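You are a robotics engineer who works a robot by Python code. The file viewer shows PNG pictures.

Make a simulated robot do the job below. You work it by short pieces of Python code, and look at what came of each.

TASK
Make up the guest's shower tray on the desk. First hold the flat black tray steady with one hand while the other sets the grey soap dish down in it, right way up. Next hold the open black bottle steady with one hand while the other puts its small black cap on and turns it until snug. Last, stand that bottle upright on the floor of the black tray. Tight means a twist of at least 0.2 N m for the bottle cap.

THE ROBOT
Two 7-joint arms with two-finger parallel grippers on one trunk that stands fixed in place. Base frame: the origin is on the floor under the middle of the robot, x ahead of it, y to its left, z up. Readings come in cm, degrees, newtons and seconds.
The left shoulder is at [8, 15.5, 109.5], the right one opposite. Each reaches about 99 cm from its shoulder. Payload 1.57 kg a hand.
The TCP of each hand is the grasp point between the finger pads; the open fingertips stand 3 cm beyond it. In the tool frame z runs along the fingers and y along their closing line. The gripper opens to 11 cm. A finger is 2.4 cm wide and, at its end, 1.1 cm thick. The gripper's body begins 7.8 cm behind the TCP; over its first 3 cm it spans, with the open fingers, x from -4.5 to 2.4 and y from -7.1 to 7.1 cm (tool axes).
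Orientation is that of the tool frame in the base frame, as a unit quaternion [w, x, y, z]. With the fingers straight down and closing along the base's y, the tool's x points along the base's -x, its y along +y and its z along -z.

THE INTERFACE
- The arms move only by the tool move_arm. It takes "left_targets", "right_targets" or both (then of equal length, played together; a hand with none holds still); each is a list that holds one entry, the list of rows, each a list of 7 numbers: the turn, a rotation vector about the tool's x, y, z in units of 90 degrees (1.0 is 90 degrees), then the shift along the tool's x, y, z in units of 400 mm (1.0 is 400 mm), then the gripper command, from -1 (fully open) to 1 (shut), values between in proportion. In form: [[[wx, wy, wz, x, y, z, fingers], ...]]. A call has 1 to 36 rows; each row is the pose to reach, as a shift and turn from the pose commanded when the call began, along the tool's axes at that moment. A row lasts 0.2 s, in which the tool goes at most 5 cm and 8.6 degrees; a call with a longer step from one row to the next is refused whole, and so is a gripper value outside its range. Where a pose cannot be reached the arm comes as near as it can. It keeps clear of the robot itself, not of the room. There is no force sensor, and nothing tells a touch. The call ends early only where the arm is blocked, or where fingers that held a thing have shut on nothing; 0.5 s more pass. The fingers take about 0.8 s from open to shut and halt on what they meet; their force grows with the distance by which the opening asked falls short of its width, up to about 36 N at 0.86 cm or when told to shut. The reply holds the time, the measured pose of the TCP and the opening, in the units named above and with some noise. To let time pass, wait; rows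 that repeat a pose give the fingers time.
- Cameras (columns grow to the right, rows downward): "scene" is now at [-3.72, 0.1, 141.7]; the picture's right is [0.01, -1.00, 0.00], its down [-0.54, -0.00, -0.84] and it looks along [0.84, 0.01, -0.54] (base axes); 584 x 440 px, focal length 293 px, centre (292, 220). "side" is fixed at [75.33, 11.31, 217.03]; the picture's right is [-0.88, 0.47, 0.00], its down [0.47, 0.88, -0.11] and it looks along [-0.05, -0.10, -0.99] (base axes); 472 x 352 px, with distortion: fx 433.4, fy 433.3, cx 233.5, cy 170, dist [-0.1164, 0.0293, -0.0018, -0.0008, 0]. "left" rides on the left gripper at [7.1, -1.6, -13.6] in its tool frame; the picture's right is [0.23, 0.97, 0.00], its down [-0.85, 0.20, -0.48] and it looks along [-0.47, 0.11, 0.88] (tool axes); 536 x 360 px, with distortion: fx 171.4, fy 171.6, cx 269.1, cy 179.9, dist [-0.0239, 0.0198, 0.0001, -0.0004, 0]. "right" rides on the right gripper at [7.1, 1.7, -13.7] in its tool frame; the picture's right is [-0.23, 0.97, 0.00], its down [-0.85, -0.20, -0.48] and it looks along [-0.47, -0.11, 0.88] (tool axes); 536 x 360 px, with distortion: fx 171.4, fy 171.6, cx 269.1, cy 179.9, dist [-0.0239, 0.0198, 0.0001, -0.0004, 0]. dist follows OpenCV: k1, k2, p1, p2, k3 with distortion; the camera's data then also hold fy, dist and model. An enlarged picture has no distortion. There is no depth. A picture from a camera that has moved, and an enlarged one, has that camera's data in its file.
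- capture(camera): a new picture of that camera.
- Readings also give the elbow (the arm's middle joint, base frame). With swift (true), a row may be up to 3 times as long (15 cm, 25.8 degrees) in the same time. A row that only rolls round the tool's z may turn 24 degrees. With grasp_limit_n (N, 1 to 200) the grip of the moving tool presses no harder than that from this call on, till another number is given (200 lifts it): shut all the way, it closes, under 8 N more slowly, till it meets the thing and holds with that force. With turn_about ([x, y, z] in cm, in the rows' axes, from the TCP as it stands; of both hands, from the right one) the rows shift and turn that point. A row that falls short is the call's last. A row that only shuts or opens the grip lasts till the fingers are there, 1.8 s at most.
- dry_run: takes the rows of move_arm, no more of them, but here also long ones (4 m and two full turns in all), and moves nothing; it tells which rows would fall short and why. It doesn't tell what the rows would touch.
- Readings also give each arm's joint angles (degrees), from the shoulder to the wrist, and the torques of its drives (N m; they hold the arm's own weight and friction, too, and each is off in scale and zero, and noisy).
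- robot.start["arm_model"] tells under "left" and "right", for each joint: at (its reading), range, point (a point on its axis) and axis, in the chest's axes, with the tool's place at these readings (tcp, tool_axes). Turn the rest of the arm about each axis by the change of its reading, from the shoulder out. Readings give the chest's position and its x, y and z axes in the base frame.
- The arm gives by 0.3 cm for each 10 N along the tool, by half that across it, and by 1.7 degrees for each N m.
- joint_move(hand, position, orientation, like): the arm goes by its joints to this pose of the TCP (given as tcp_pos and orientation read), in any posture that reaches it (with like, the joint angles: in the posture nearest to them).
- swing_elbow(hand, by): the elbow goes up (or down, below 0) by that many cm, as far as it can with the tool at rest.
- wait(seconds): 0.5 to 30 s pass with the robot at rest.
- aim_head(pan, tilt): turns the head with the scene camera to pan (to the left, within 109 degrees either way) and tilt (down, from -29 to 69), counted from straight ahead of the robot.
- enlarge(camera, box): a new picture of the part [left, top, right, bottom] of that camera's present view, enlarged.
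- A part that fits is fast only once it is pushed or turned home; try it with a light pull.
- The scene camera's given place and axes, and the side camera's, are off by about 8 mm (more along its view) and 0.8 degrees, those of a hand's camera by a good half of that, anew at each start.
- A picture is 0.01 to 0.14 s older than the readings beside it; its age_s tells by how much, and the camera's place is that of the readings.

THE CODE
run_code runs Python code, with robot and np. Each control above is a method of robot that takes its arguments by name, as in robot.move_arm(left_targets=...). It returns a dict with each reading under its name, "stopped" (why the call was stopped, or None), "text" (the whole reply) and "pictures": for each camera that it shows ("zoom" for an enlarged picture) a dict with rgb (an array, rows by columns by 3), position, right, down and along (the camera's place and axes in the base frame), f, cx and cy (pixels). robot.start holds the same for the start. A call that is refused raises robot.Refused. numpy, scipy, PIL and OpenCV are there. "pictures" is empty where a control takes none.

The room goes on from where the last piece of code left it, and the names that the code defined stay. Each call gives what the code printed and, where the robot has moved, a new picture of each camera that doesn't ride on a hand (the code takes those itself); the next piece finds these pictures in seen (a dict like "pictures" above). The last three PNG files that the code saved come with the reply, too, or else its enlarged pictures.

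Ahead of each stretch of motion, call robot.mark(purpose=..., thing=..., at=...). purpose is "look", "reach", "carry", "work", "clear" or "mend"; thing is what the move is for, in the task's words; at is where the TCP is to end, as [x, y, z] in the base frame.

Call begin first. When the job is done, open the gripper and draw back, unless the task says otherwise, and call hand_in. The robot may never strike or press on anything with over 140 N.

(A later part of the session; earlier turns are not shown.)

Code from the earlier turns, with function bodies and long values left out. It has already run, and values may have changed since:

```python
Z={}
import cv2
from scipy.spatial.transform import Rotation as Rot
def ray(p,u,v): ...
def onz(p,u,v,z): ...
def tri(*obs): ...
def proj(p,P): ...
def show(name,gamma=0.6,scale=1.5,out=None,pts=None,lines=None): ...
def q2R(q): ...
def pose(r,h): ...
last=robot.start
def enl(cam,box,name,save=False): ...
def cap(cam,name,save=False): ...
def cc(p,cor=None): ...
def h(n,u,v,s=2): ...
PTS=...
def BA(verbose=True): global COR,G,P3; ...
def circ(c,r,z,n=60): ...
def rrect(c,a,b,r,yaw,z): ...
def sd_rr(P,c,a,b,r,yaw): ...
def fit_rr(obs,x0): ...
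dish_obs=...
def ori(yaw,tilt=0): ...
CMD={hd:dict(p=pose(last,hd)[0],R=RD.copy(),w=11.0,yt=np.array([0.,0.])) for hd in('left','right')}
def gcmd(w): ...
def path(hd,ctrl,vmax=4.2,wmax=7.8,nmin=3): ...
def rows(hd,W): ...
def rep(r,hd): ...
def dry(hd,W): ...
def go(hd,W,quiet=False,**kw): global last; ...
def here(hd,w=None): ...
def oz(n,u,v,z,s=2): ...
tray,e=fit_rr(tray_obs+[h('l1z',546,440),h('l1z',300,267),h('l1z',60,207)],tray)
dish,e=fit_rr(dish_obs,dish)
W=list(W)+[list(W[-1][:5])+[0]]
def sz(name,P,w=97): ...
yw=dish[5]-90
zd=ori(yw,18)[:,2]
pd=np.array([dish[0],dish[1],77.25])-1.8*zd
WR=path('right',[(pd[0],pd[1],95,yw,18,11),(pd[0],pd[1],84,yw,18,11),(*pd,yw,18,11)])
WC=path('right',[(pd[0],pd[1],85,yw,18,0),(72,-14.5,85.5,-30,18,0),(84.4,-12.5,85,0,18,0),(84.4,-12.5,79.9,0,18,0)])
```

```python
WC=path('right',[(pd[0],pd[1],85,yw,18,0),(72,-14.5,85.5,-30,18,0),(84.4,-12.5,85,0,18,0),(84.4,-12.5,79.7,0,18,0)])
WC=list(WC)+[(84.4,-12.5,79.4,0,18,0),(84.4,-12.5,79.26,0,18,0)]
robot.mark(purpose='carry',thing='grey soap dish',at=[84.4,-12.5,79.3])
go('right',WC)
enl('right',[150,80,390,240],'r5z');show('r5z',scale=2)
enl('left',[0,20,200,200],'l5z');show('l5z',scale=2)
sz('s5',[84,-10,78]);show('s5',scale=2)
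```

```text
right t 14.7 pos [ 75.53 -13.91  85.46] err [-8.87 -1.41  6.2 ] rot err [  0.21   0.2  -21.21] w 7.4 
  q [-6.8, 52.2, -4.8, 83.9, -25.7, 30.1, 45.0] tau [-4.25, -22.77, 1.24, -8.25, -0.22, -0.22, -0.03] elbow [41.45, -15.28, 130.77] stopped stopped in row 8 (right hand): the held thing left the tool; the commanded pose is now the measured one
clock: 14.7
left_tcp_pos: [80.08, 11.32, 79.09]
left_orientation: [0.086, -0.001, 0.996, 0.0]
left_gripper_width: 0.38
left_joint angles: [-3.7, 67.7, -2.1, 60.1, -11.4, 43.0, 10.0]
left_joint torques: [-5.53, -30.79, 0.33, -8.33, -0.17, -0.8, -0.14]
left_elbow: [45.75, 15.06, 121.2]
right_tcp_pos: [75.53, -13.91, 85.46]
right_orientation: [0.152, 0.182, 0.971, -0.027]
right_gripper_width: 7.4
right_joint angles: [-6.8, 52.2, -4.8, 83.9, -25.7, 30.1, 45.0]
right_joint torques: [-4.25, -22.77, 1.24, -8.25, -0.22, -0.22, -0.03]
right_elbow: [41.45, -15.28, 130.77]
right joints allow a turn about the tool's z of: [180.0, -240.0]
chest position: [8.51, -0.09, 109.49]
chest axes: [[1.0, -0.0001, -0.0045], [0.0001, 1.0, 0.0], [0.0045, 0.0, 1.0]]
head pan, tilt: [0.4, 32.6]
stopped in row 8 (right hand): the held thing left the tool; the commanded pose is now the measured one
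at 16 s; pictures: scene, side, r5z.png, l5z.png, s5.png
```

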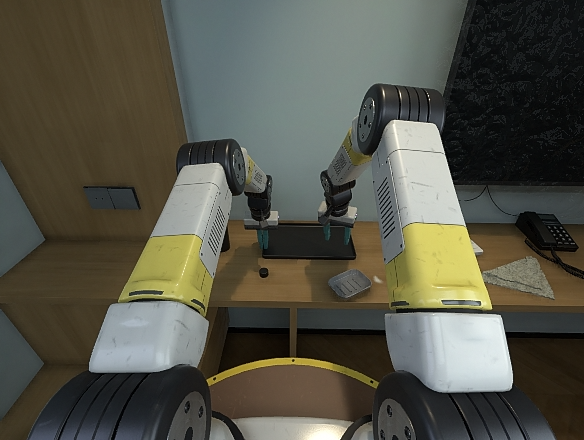

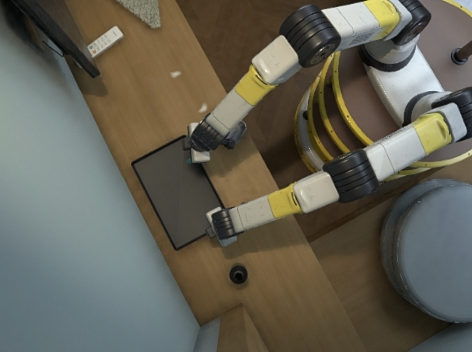

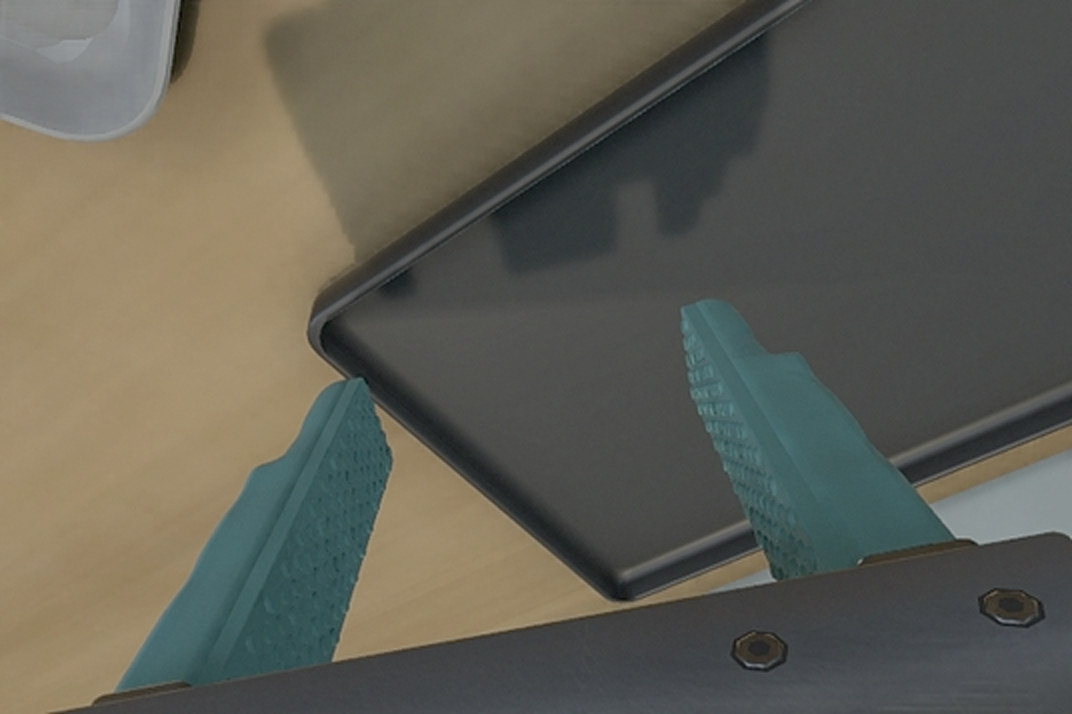

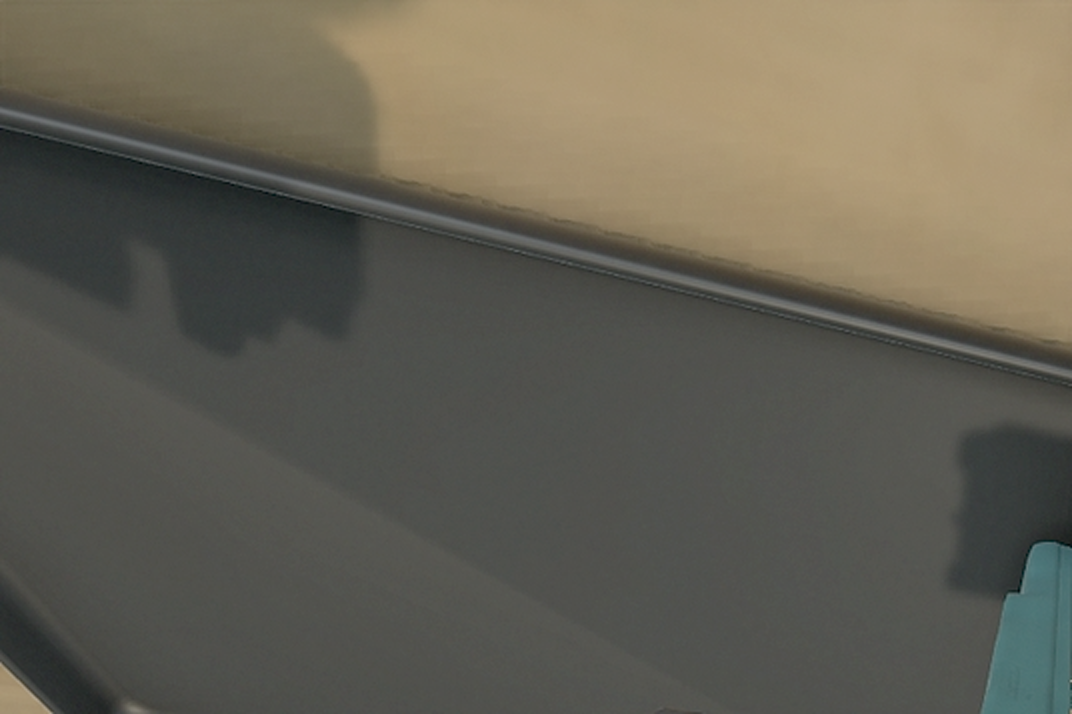

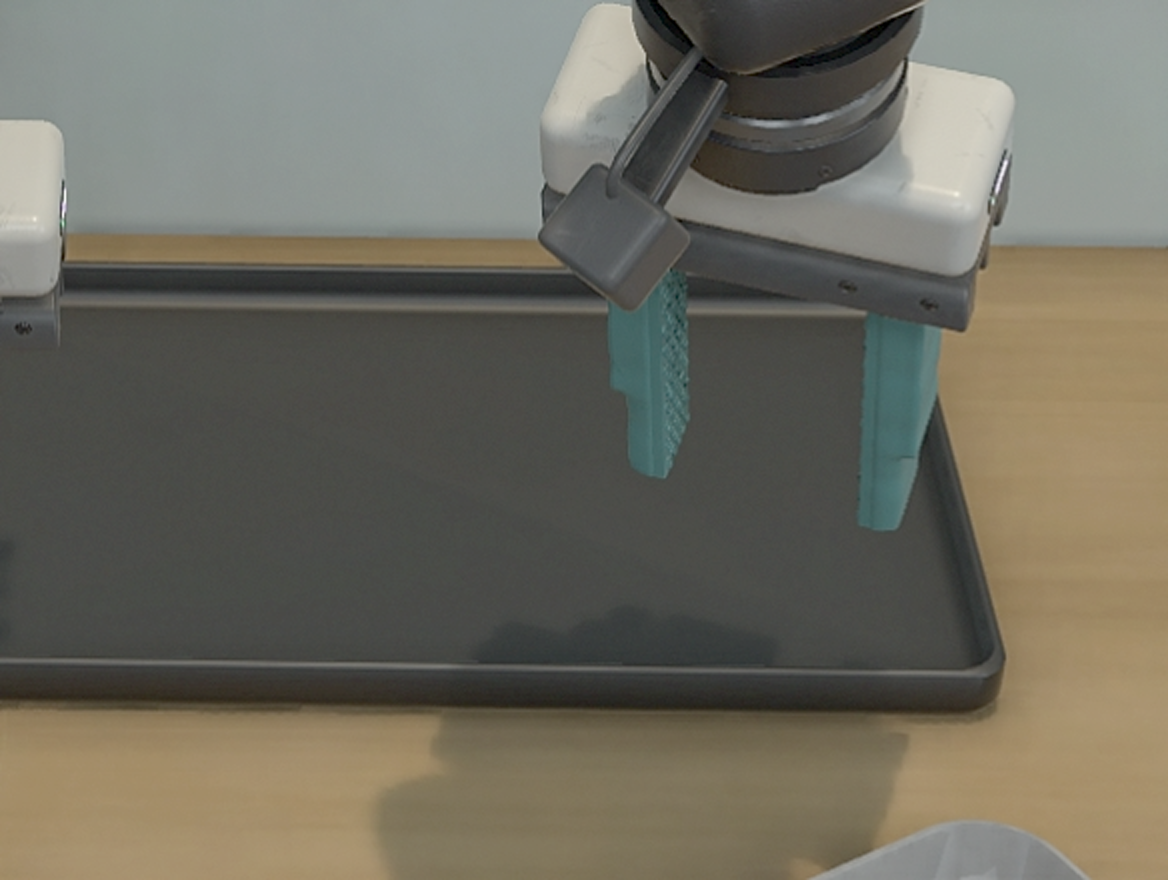

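```python
r=robot.capture(camera='right');print(r['text'])
cap('right','r6');show('r6',scale=2)
enl('scene',[320,255,380,305],'s6');show('s6',scale=2,lines=[proj(cc('s6'),rrect(dish,*dish[2:]))])
enl('side',[190,98,268,156],'d6');show('d6',scale=2,lines=[proj(cc('d6'),rrect(dish,*dish[2:]))])
```

```text
taken
at 18 s; pictures: r6.png, s6.png, d6.png
```

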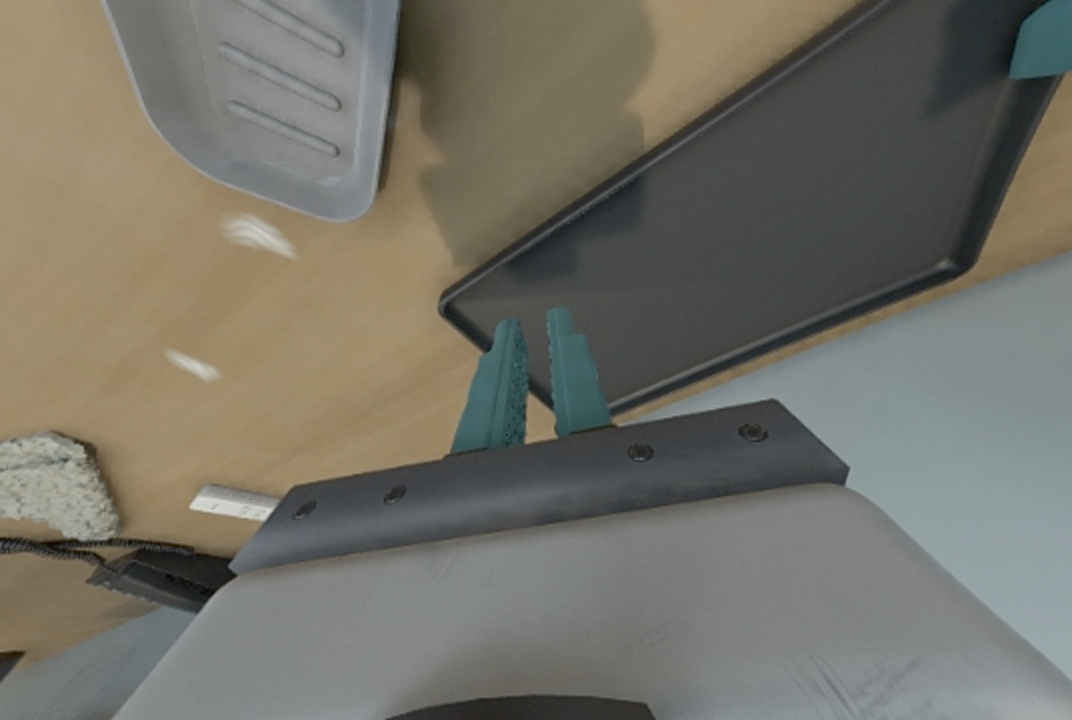

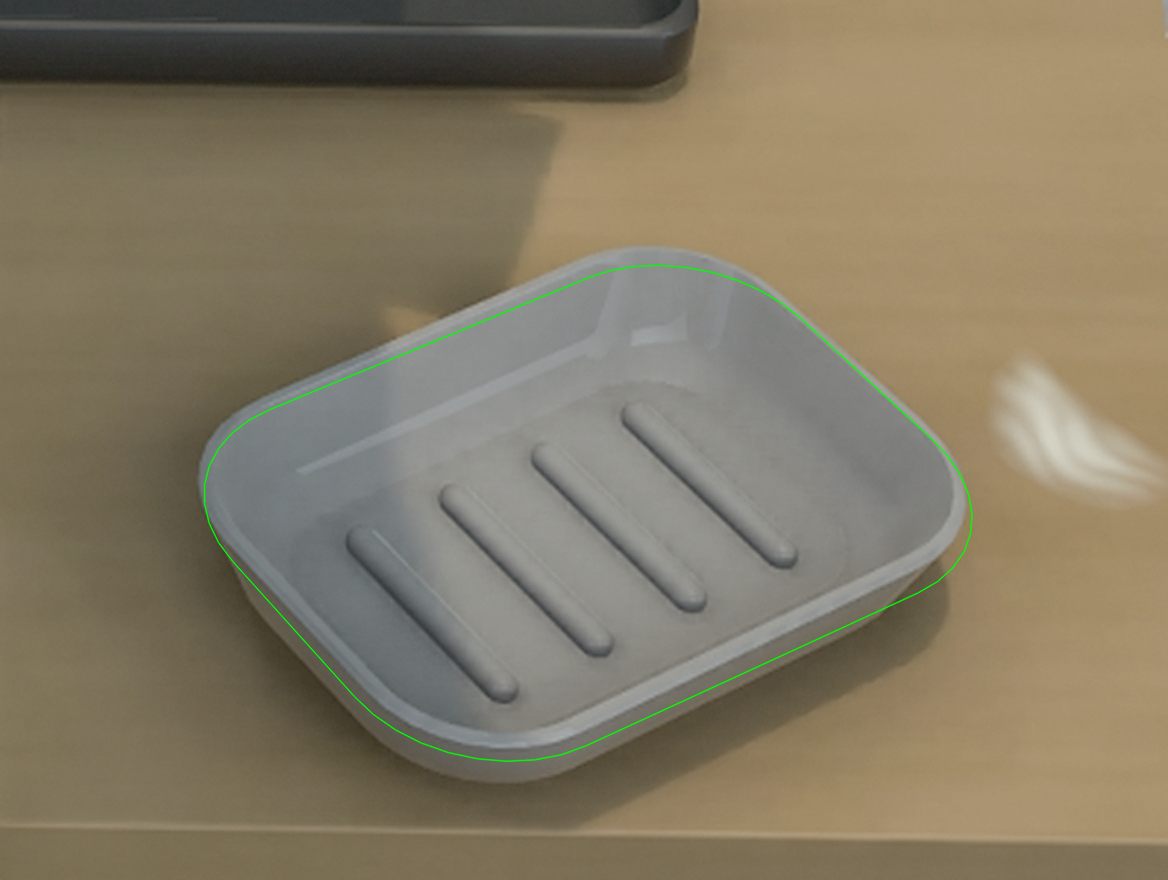

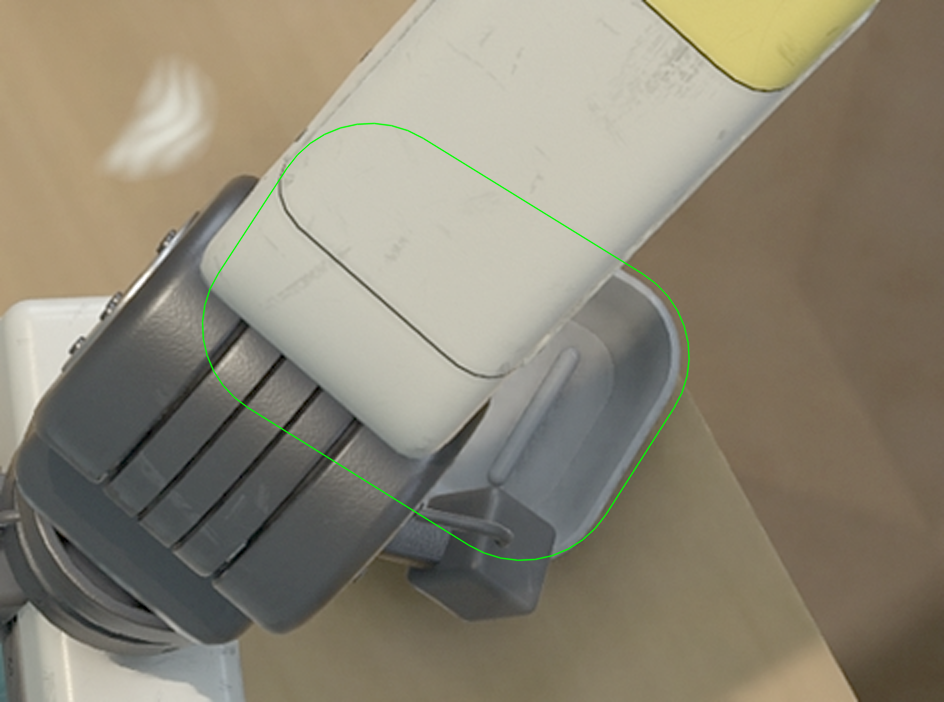

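```python
for n,o in dict(r1n=(405,275),r1f=(586,236),r4n=(479,464),r4f=(622,437)).items(): PTS[n].append(h('r3z',*o));PTS[n].append(h('r4z',o[0],o[1]-1))
BA()
old=np.array([oz('s_dish',*q,75.8) for q in [(503,700),(366,548),(650,431),(791,573)]])
new=np.array([oz('s6',*q,75.8) for q in [(503,688),(361,540),(636,415),(783,554)]])
ang=lambda P:np.degrees(np.arctan2(*(P[2]+P[3]-P[0]-P[1])[[1,0]]))
print(old.mean(0),ang(old),new.mean(0),ang(new))
dish,e=fit_rr(dish_obs+[h('r4z',*q) for q in [(260,275),(600,120),(724,260),(727,480),(490,580),(600,567),(350,460),(330,186)]],dish);print(dish,e)
print(robot.capture(camera='right').keys())
print(Z['s6']['position'],Z['s_dish']['position'],Z['s6']['along']*100,Z['s_dish']['along']*100)
```

```text
{'scene': array([-0.11, -0.04, -0.45,  0.06, -0.14, -0.36]), 'side': array([ 0.13, -0.13, -0.25,  0.29,  0.35, -0.19]), 'left': array([ 0.12, -0.36, -1.13, -0.03, -0.22,  0.15]), 'right': array([-0.09, -0.44,  0.31, -0.06,  0.36,  0.12])} [ 2.25  4.61  2.53 -8.48  1.13  0.06  3.13] 30.587591126970317
cap [66.99  9.95 76.63] [0.08 0.05 0.13]
bot [80.58 26.4  89.67] [0.08 0.07 0.11]
r1n [ 58.29 -15.35  75.31] [0.04 0.04 0.11]
r1f [ 61.75 -13.41  75.42] [0.05 0.04 0.12]
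r4f [ 64.79 -18.9   75.36] [0.05 0.05 0.11]
r4n [ 61.36 -20.86  75.28] [0.05 0.05 0.11]
panel [84.41 36.1  74.87] [0.27 0.12 0.26]
[('r1f', 'r3z', array([1.59, 2.04]))]
[ 61.12 -17.06  75.8 ] -61.17571931681618 [ 61.46 -16.97  75.8 ] -59.13173835597557
[ 61.56 -17.15   4.46   6.33   2.77  29.15  76.96] 0.25821107710137525
dict_keys(['stopped', 'text', 'taken', 'pictures'])
[ -3.56   0.07 141.7 ] [ -3.72   0.1  141.7 ] [ 84.02   0.6  -54.23] [ 84.08   0.57 -54.13]
at 18 s; pictures: none, as the robot has not moved
```

```python
def yt_of(R):
    y=R[:,1];yaw=np.degrees(np.arctan2(-y[0],y[1]))
    z=Rot.from_euler('z',-yaw,degrees=True).apply(R[:,2]);return np.array([yaw,np.degrees(np.arctan2(z[0],-z[2]))])
def resync(hd,r=None):
    p,R=pose(r or last,hd);yt=yt_of(R);yt[0]+=360*round((CMD[hd]['yt'][0]-yt[0])/360)
    CMD[hd].update(p=p,R=R,yt=yt)
resync('right');CMD['right']['w']=5
print(CMD['right'])
yw=-58.8
zd=ori(yw,18)[:,2];pd=np.array([61.87,-17.05,77.1])-1.62*zd;print(pd)
W=path('right',[(pd[0],pd[1],86,yw,18,11),(pd[0],pd[1],84,yw,18,11),(pd[0],pd[1],81.2,yw,18,11)])
print(W)
robot.mark(purpose='mend',thing='grey soap dish',at=[float(x) for x in pd])
go('right',W,grasp_limit_n=200)
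dish2=np.array([61.87,-17.05,4.47,6.3,2.72,31.2,77.1])
enl('right',[150,80,390,240],'r7z');show('r7z',scale=2,lines=[proj(cc('r7z'),rrect(dish2,*dish2[2:]))])
```

```text
{'p': array([ 75.53, -13.91,  85.46]), 'R': array([[-0.89,  0.36,  0.29],
       [ 0.35,  0.93, -0.11],
       [-0.31,  0.  , -0.95]]), 'w': 5, 'yt': array([-21.21,  17.76])}
[ 61.61 -16.62  78.64]
[[ 75.   -14.01  85.48 -22.63  17.77   5.23]
 [ 73.43 -14.32  85.54 -26.89  17.8    5.91]
 [ 70.8  -14.83  85.61 -33.99  17.84   7.04]
 [ 68.17 -15.34  85.65 -41.1   17.89   8.17]
 [ 65.54 -15.86  85.63 -48.2   17.93   9.31]
 [ 62.9  -16.37  85.47 -55.3   17.98  10.44]
 [ 61.61 -16.62  83.75 -58.8   18.    11.  ]
 [ 61.61 -16.62  81.84 -58.8   18.    11.  ]
 [ 61.61 -16.62  81.2  -58.8   18.    11.  ]]
right t 20.1 pos [ 61.75 -16.76  81.04] err [ 0.14 -0.14 -0.16] rot err [-0.27 -0.21 -0.04] w 11.0 
  q [-25.4, 50.5, -26.7, 108.1, -17.2, 19.0, 82.8] tau [-4.67, -19.87, -2.34, -5.69, -0.36, -0.19, 0.02] elbow [37.87, -6.65, 133.7] stopped None
at 20 s; pictures: scene, side, r7z.png
```

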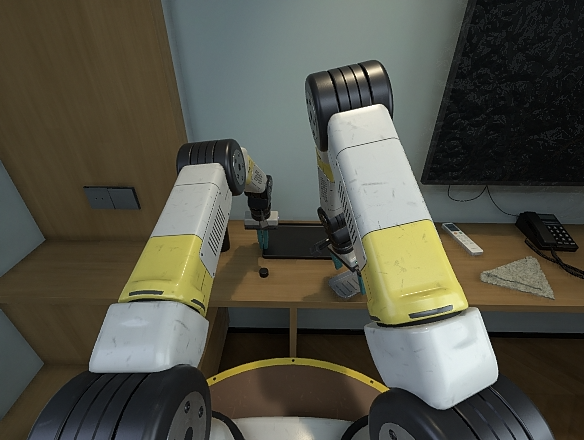

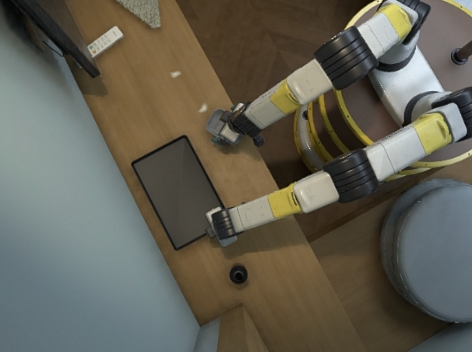

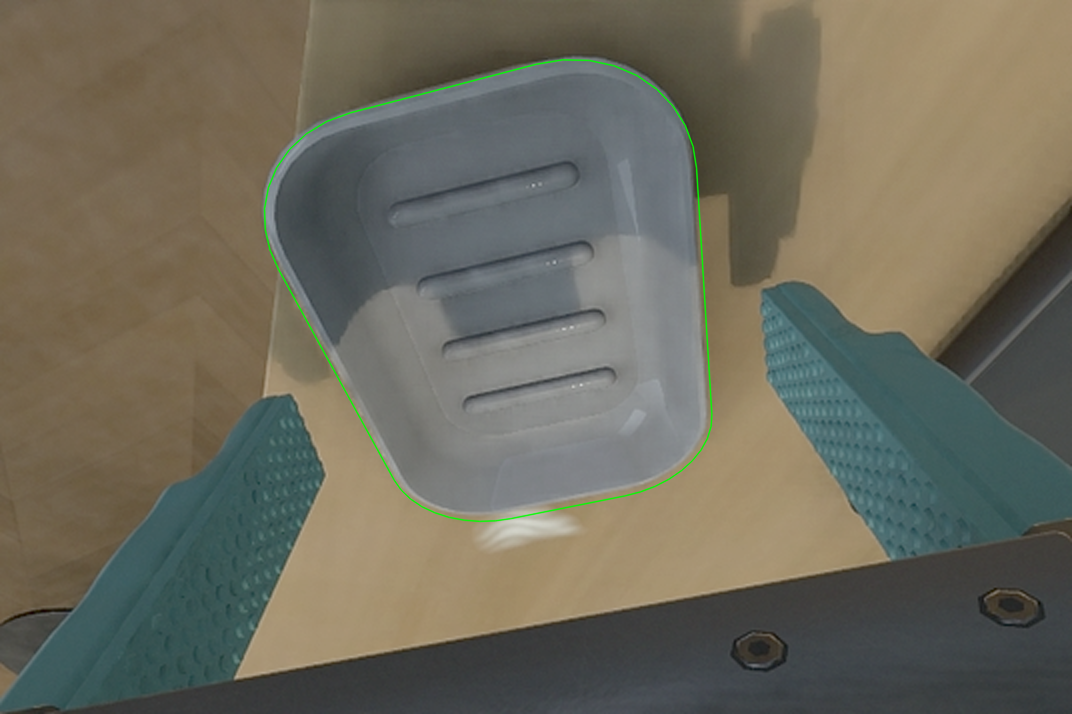

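```python
CMD['right']['p']=CMD['right']['p']+np.array([.14,-.14,-.16])
W=path('right',[(pd[0],pd[1],78.68,yw,18,11)],vmax=2)
W=list(W)+[list(W[-1][:5])+[0]]
print(len(W))
go('right',W)
enl('right',[150,80,390,240],'r8z');show('r8z',scale=2,lines=[proj(cc('r8z'),rrect(dish2,*dish2[2:]))])
sz('s8',pd+[0,0,1]);show('s8',scale=2)
```

```text
5
right t 22.2 pos [ 61.56 -16.59  78.69] err [-0.05  0.03  0.01] rot err [-0.22 -0.09  0.11] w 8.91 
  q [-25.3, 53.5, -26.8, 107.7, -16.6, 16.6, 83.4] tau [-4.53, -19.67, -2.32, -5.39, -0.29, 0.01, -0.06] elbow [39.31, -6.19, 131.77] stopped None
at 22 s; pictures: scene, side, r8z.png, s8.png
```

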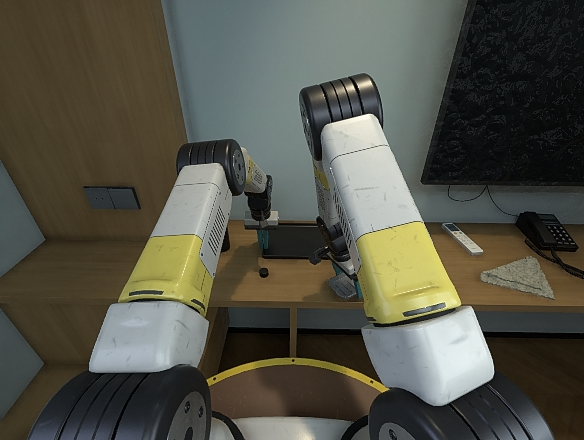

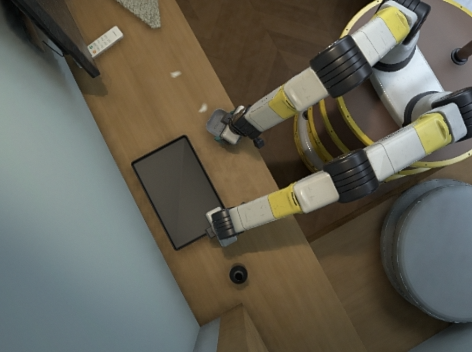

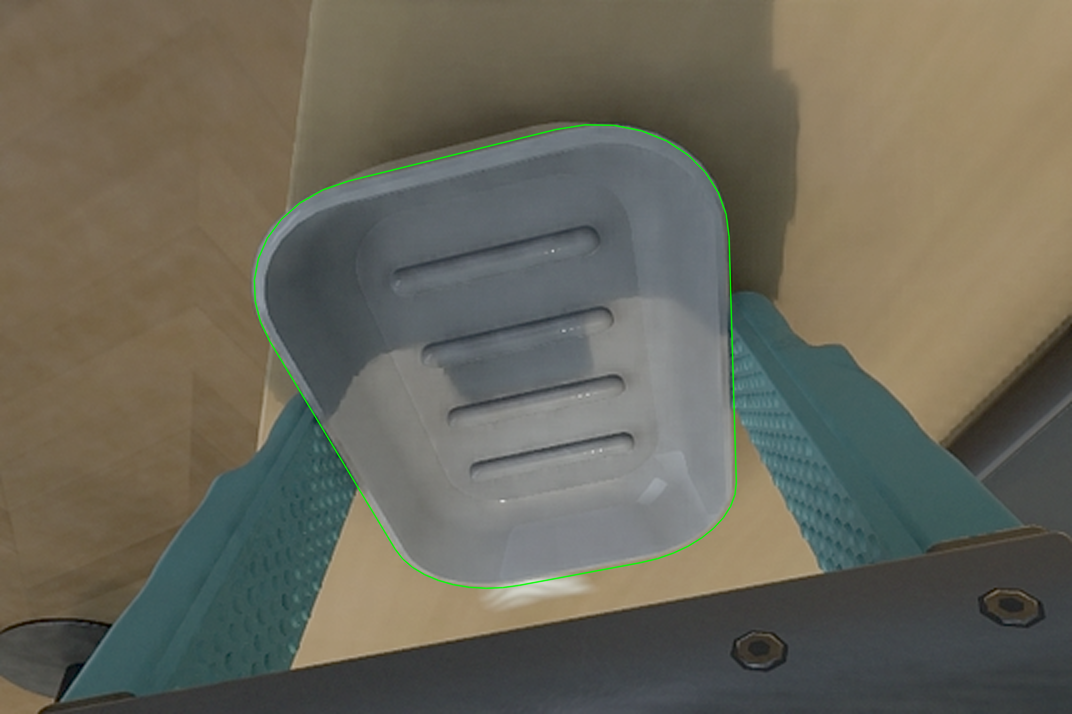

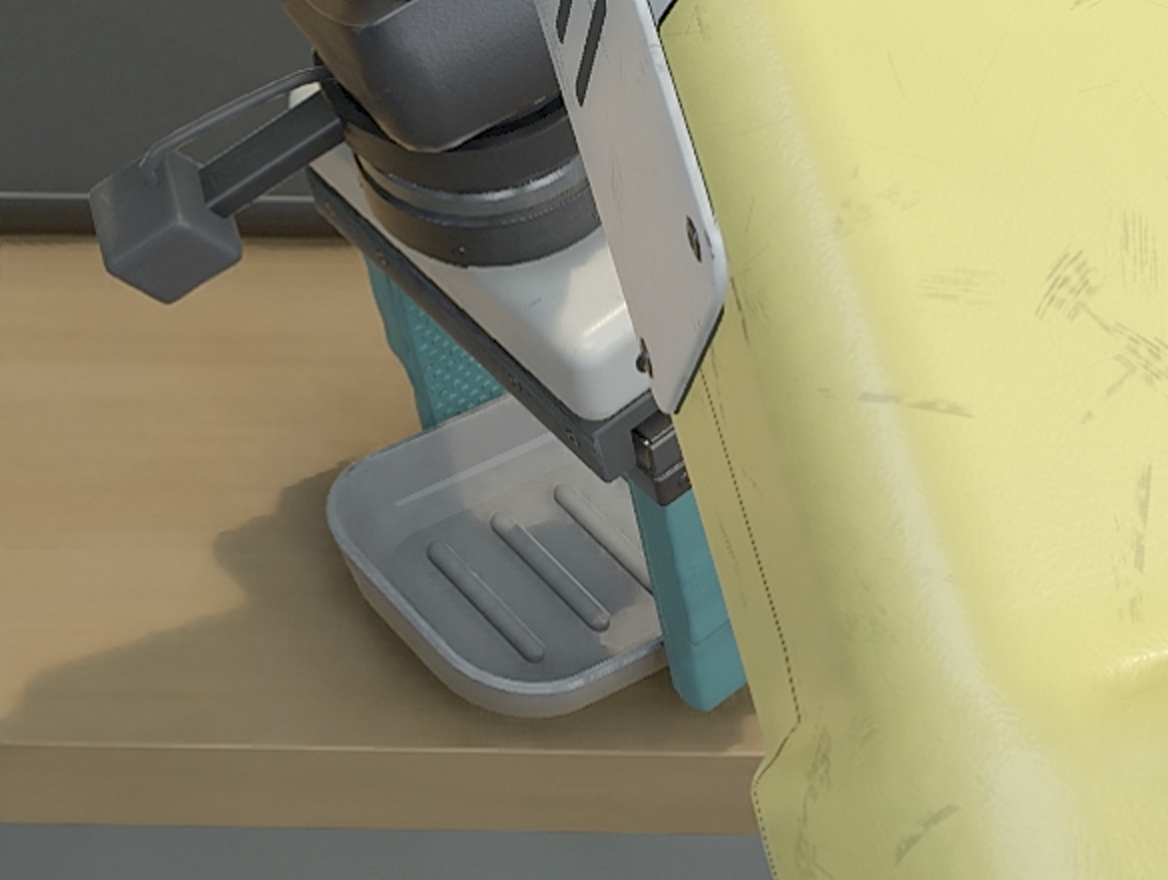

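```python
robot.mark(purpose='carry',thing='grey soap dish',at=[84.4,-12.5,79.0])
go('right',path('right',[(pd[0]+.1,pd[1],80.0,yw,18,0)],vmax=1))
enl('right',[150,80,390,240],'r9z');show('r9z',scale=2)
def shift(a,b,box):
    A=cv2.cvtColor(Z[a]['rgb'],cv2.COLOR_RGB2GRAY).astype(np.float32);B=cv2.cvtColor(Z[b]['rgb'],cv2.COLOR_RGB2GRAY).astype(np.float32)
    A-=cv2.GaussianBlur(A,(0,0),4);B-=cv2.GaussianBlur(B,(0,0),4)
    m=cv2.matchTemplate(B,A[box[1]:box[3],box[0]:box[2]],cv2.TM_CCOEFF_NORMED);_,s,_,l=cv2.minMaxLoc(m);return l[0]-box[0],l[1]-box[1],round(s,2)
print(shift('r8z','r9z',[190,105,305,152]),shift('r8z','r9z',[220,183,322,245]))
```

```text
right t 23.3 pos [ 61.66 -16.41  80.1 ] err [-0.05  0.21  0.1 ] rot err [-0.22 -0.09  0.11] w 8.91 
  q [-25.5, 51.9, -26.8, 107.8, -16.6, 18.1, 82.8] tau [-4.15, -20.14, -2.55, -6.68, -0.28, -0.07, -0.03] elbow [38.35, -6.39, 132.63] stopped None
(0, 0, 0.97) (0, 0, 0.99)
at 23 s; pictures: scene, side, r9z.png
```

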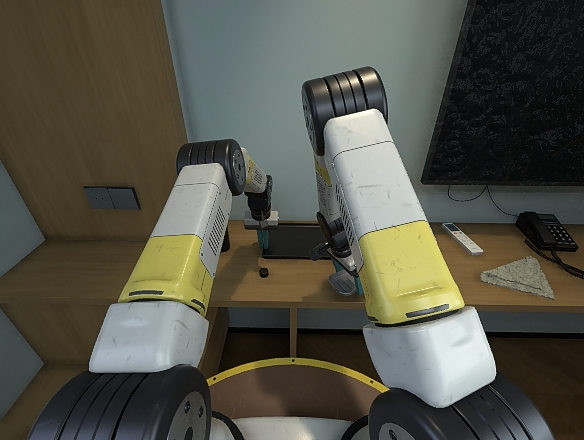

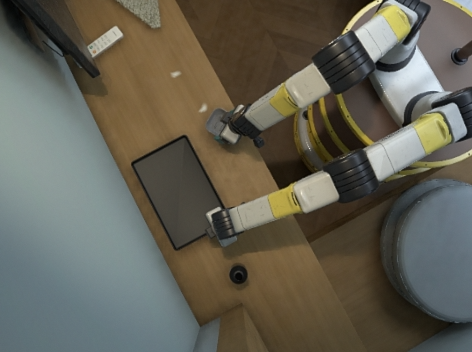

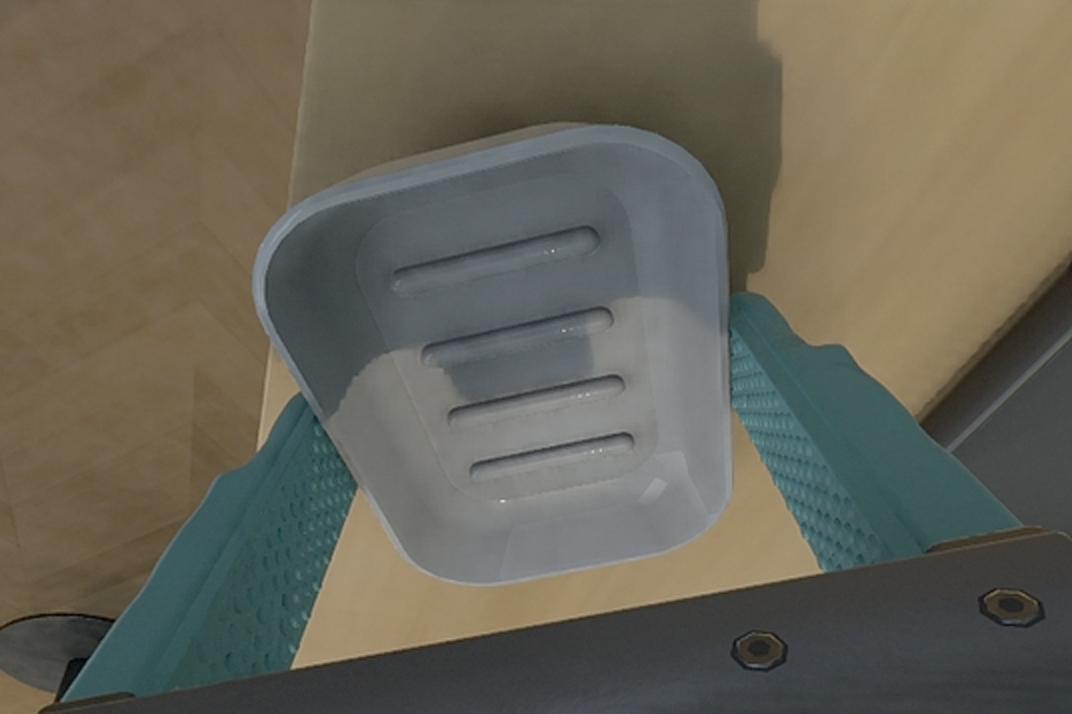

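```python
WC=path('right',[(63,-16.3,82.6,-55,18,0),(73,-14.3,82.6,-27,18,0),(84.4,-12.5,82.8,0,18,0),(84.4,-12.5,79.5,0,18,0)],vmax=3.2,wmax=7)
WC=list(WC)+[(84.4,-12.5,79.2,0,18,0),(84.4,-12.5,79.02,0,18,0)]
print(np.array(WC))
go('right',WC)
enl('right',[150,80,390,240],'r10z');show('r10z',scale=2)
print(shift('r8z','r10z',[190,105,305,152]),shift('r8z','r10z',[220,183,322,245]))
rep(last,'left')
cap('left','l10');show('l10',scale=2)
sz('s10',[84,-10,78]);show('s10',scale=2)
```

```text
[[ 62.03 -16.55  80.52 -57.88  18.     0.  ]
 [ 63.36 -16.25  81.68 -54.07  18.     0.  ]
 [ 65.74 -15.76  82.44 -47.33  18.     0.  ]
 [ 68.15 -15.27  82.6  -40.59  18.     0.  ]
 [ 70.61 -14.79  82.61 -33.85  18.     0.  ]
 [ 73.18 -14.32  82.63 -27.11  18.     0.  ]
 [ 75.86 -13.86  82.66 -20.37  18.     0.  ]
 [ 78.65 -13.41  82.7  -13.62  18.     0.  ]
 [ 81.49 -12.96  82.48  -6.88  18.     0.  ]
 [ 83.72 -12.61  81.38  -1.62  18.     0.  ]
 [ 84.36 -12.51  80.01  -0.09  18.     0.  ]
 [ 84.4  -12.5   79.5    0.    18.     0.  ]
 [ 84.4  -12.5   79.2    0.    18.     0.  ]
 [ 84.4  -12.5   79.02   0.    18.     0.  ]]
right t 26.5 pos [ 84.35 -12.39  79.09] err [-0.05  0.11  0.07] rot err [ 0.11 -0.3   0.02] w 8.91 
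  q [2.6, 69.6, 9.4, 57.2, -28.8, 37.7, 18.3] tau [-5.3, -26.52, 2.95, -8.37, -0.39, -0.54, 0.0] elbow [46.02, -18.25, 119.46] stopped None
(1, -1, 0.56) (-1, 0, 0.71)
left t 26.5 pos [80.11 11.31 79.08] err [-0.19 -0.07  0.16] rot err [-0.01  0.02  0.11] w 0.38 
  q [-3.7, 67.7, -2.1, 60.1, -11.4, 43.0, 10.0] tau [-5.76, -29.75, 0.6, -8.6, -0.12, -0.48, -0.17] elbow [45.74, 14.84, 121.34] stopped None
at 26 s; pictures: scene, side, r10z.png, l10.png, s10.png
```

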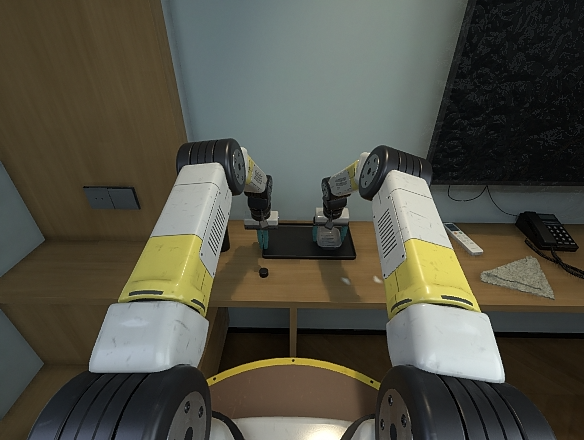

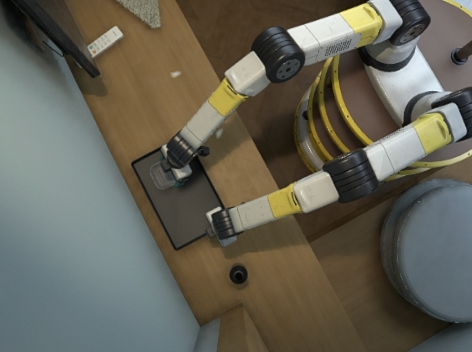

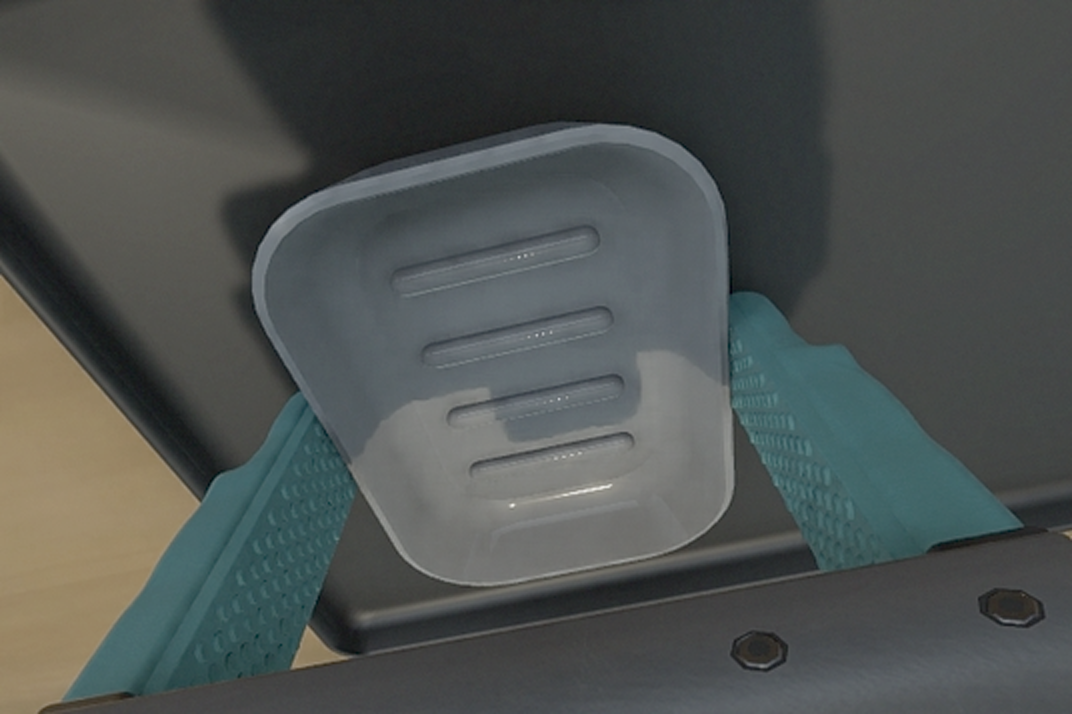

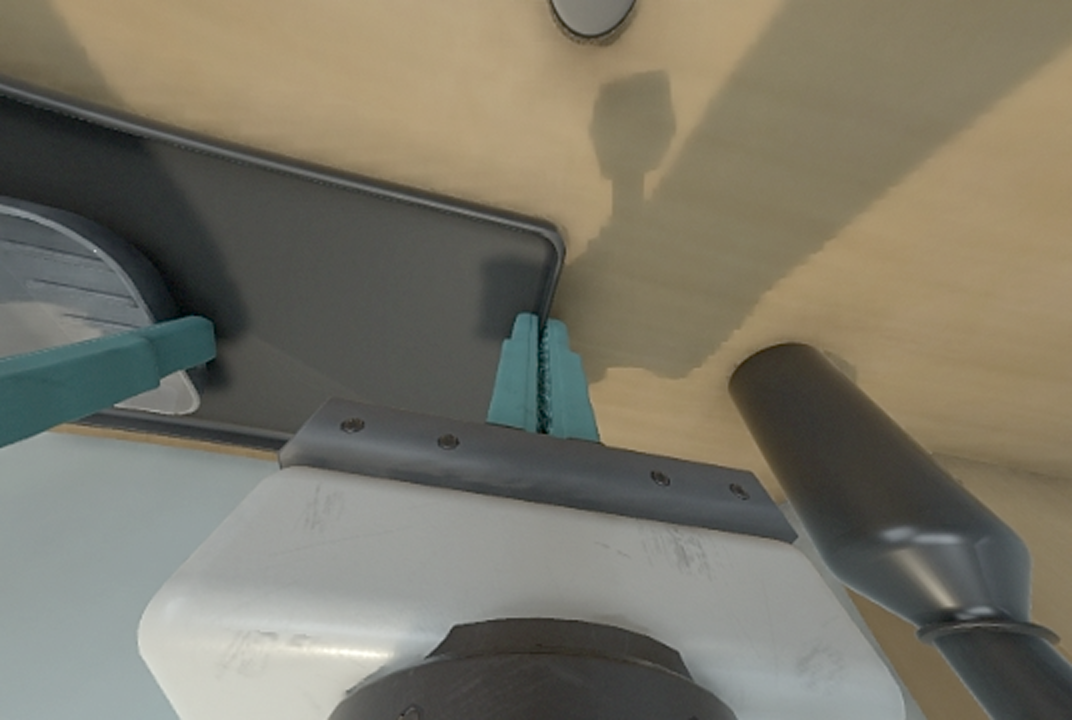

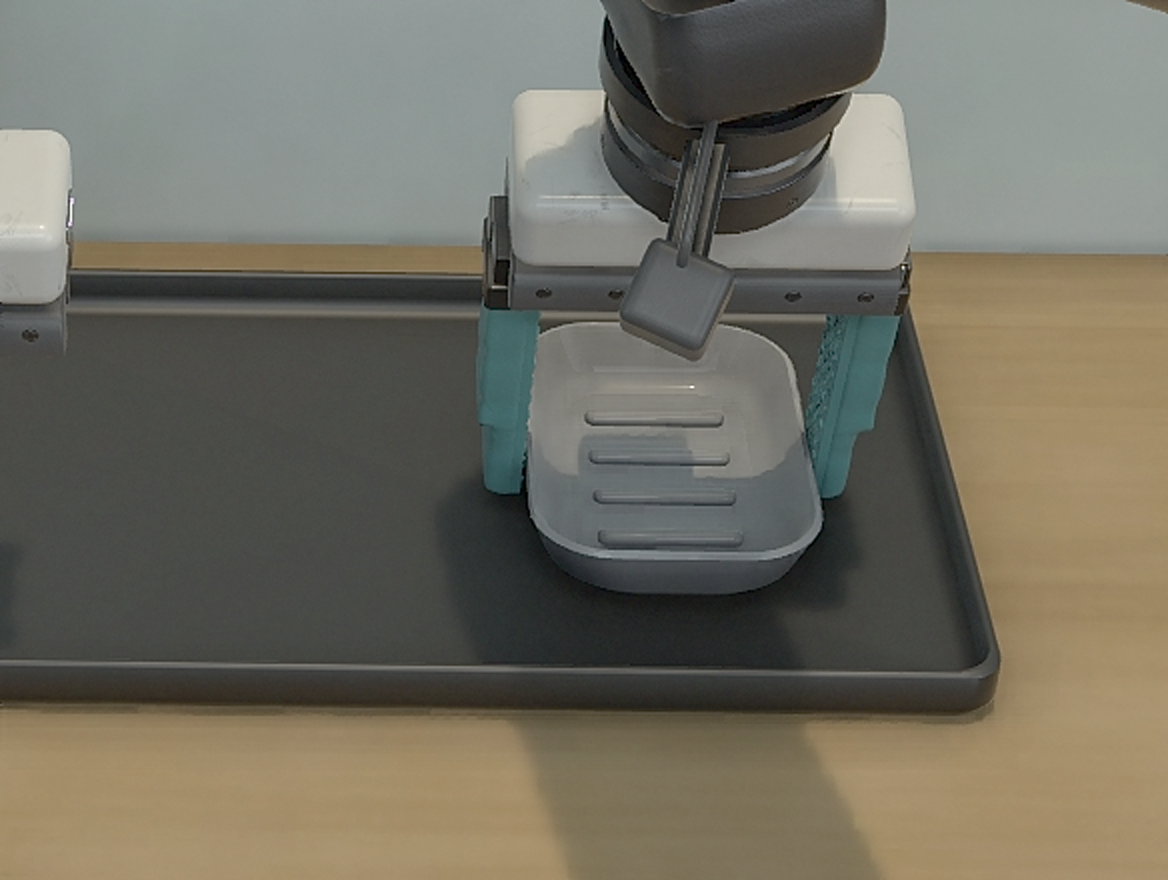

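```python
robot.mark(purpose='clear',thing='grey soap dish',at=[80,-10.5,87])
go('right',[(84.4,-12.5,78.9,0,18,0),(84.4,-12.5,78.9,0,18,11)])
enl('right',[150,80,390,240],'r11z');show('r11z',scale=2)
print(shift('r10z','r11z',[190,105,305,152]),shift('r10z','r11z',[220,183,322,245]))
if last['right_gripper_width']>10.5:
    go('right',path('right',[(84,-12.5,84,0,18,11),(80,-10.5,87,10,14,11)]))
sz('s11',[84,-10,78]);show('s11',scale=2)
```

```text
right t 27.3 pos [ 84.28 -12.4   78.89] err [-0.12  0.1  -0.01] rot err [ 0.1  -0.17  0.13] w 11.01 
  q [2.6, 69.8, 9.3, 57.1, -28.8, 37.7, 18.3] tau [-5.32, -26.46, 2.91, -8.51, -0.3, -0.38, -0.02] elbow [46.08, -18.21, 119.08] stopped None
(-1, 3, 0.86) (-1, 3, 0.89)
right t 28.9 pos [ 79.91 -10.32  87.02] err [-0.09  0.18  0.02] rot err [-0.05 -0.18 -0.07] w 11.01 
  q [3.4, 58.2, 13.7, 68.1, -27.9, 43.6, 9.9] tau [-5.4, -24.44, 3.66, -8.6, -0.16, -0.25, 0.02] elbow [43.44, -19.39, 126.49] stopped None
at 29 s; pictures: scene, side, r11z.png, s11.png
```

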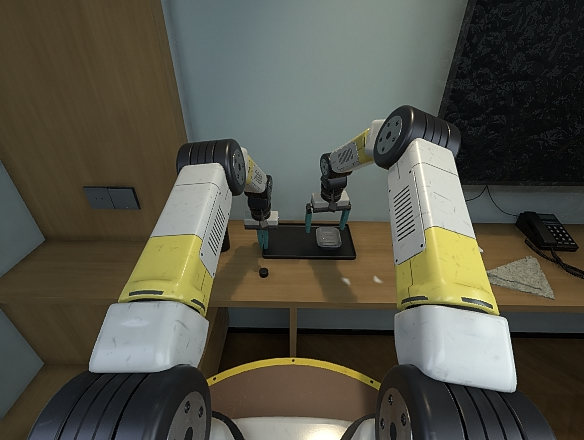

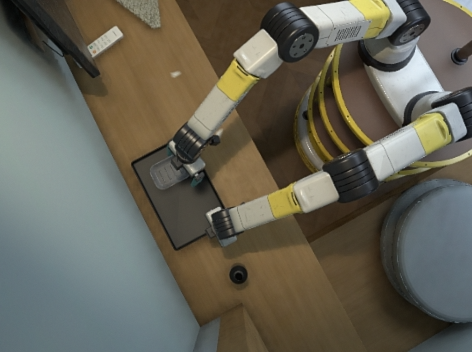

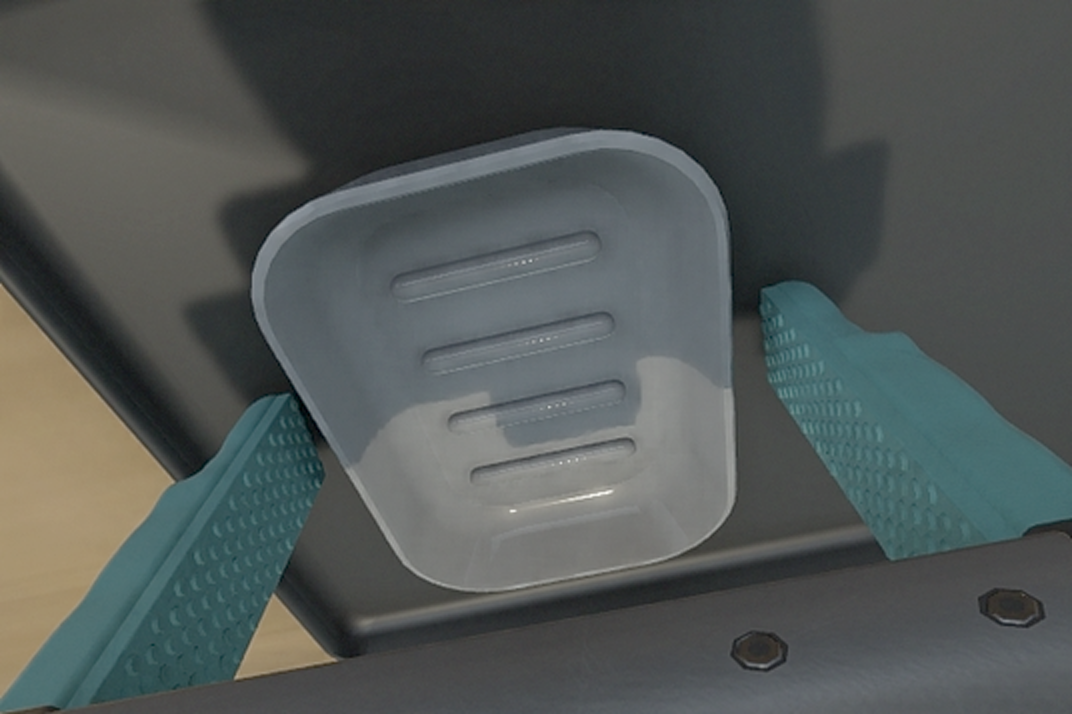

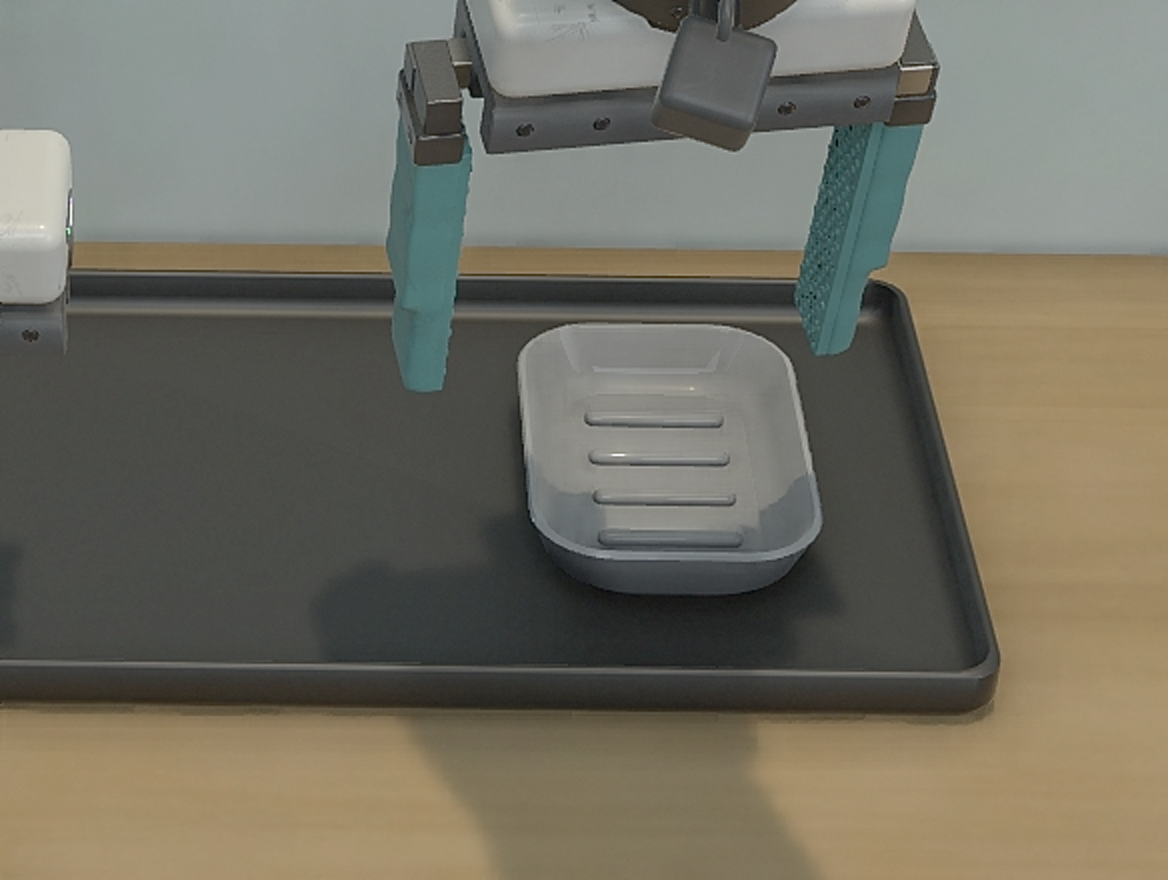

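```python
rep(last,'left')
CMD['left']['p']=np.array([80.09,11.32,79.08])
def boxpts(x,y,z,st=.7):
    g=[np.linspace(a,b,max(2,int(abs(b-a)/st)+1)) for a,b in(x,y,z)]
    return np.stack(np.meshgrid(*g),-1).reshape(-1,3)
def handpts(hd,w):
    s=-1 if hd=='left' else 1
    P=[boxpts((-4.6,2.6),(-6,6),(-13.5,-7.8)),boxpts((5.5,10),(s*1.7-2.2,s*1.7+2.2),(-18,-13.3)),boxpts((-4.5,4.5),(-4.5,4.5),(-29,-13.5),1.5)]
    for k in(-1,1):
        P+=[boxpts((-1.2,1.2),(k*w/2,k*(w/2+1.1)),(0,3)),boxpts((-1.3,1.3),(k*w/2,k*(w/2+1.8)),(-9.5,0))]
    return np.vstack(P)
def clr(hd,W,cyls):
    for q in W:
        P=handpts(hd,q[5])@ori(q[3],q[4]).T+q[:3];o=[]
        for (x,y,r,zt) in cyls:
            o.append(np.hypot(np.maximum(np.hypot(P[:,0]-x,P[:,1]-y)-r,0),np.maximum(P[:,2]-zt,0)).min())
        print(np.array(q),'minz %.1f'%P[:,2].min(),np.array(o))
B0=np.array([80.57,26.40]);psi=-30;tl=65
dv=np.array([np.cos(np.radians(psi)),np.sin(np.radians(psi))])
gb=np.r_[B0-0.3*dv,81.8];pre=np.r_[B0-7*dv,82.5]
w0=CMD['left']['w'];CMD['left']['w']=3.5
WL=path('left',[(79,11.5,85,0,14,3.5),(67,19,86,-12,40,8),(68.5,32,84,psi,tl,11),(*pre,psi,tl,11)])
CMD['left']['w']=w0
clr('left',WL,[(*B0,2.8,87),(*B0,1.5,89.8),(67,10,1.5,76.8)])
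dry('left',list(WL)+[(*gb,psi,tl,11),(68,19,82,psi,tl,11),(84,3,82.2,psi,tl,11)])
```

```text
left t 28.9 pos [80.11 11.31 79.08] err [-0.19 -0.07  0.16] rot err [-0.01  0.13  0.11] w 0.38 
  q [-3.7, 67.7, -2.1, 60.0, -11.4, 43.1, 10.0] tau [-6.05, -30.09, 0.24, -7.86, -0.19, -0.62, -0.12] elbow [45.85, 14.77, 120.9] stopped None
[79.91 11.36 79.9  -0.03 10.62  3.51] minz 76.7 [ 6.31  7.54 10.53]
[78.97 11.76 82.18 -0.55 13.26  3.71] minz 79.0 [ 6.77  7.19 10.21]
[76.17 13.31 84.7  -2.93 19.97  4.6 ] minz 81.5 [6.73 7.17 8.75]
[72.96 15.27 85.5  -6.04 27.09  5.76] minz 82.3 [6.02 7.32 7.08]
[70.23 17.5  85.66 -9.49 34.04  6.92] minz 82.5 [5.67 6.97 6.34]
[ 68.5   20.07  85.6  -13.3   40.81   7.95] minz 82.5 [5.56 6.86 6.77]
[ 67.73  22.96  85.35 -17.45  47.37   8.86] minz 82.4 [5.56 6.86 8.07]
[ 67.84  26.14  84.9  -21.89  53.74   9.65] minz 82.2 [ 5.79  7.09 10.05]
[ 69.03  29.13  84.19 -26.43  60.04  10.4 ] minz 81.7 [ 5.93  7.23 12.15]
[ 71.87  30.41  83.21 -29.46  64.25  10.91] minz 80.0 [ 5.06  6.36 13.21]
[ 73.86  30.11  82.66 -29.97  64.96  11.  ] minz 79.2 [ 4.15  5.45 13.34]
[ 74.51  29.9   82.5  -30.    65.    11.  ] minz 79.1 [ 3.87  5.17 13.37]
15 every row is in reach
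at 29 s; pictures: scene, side
```

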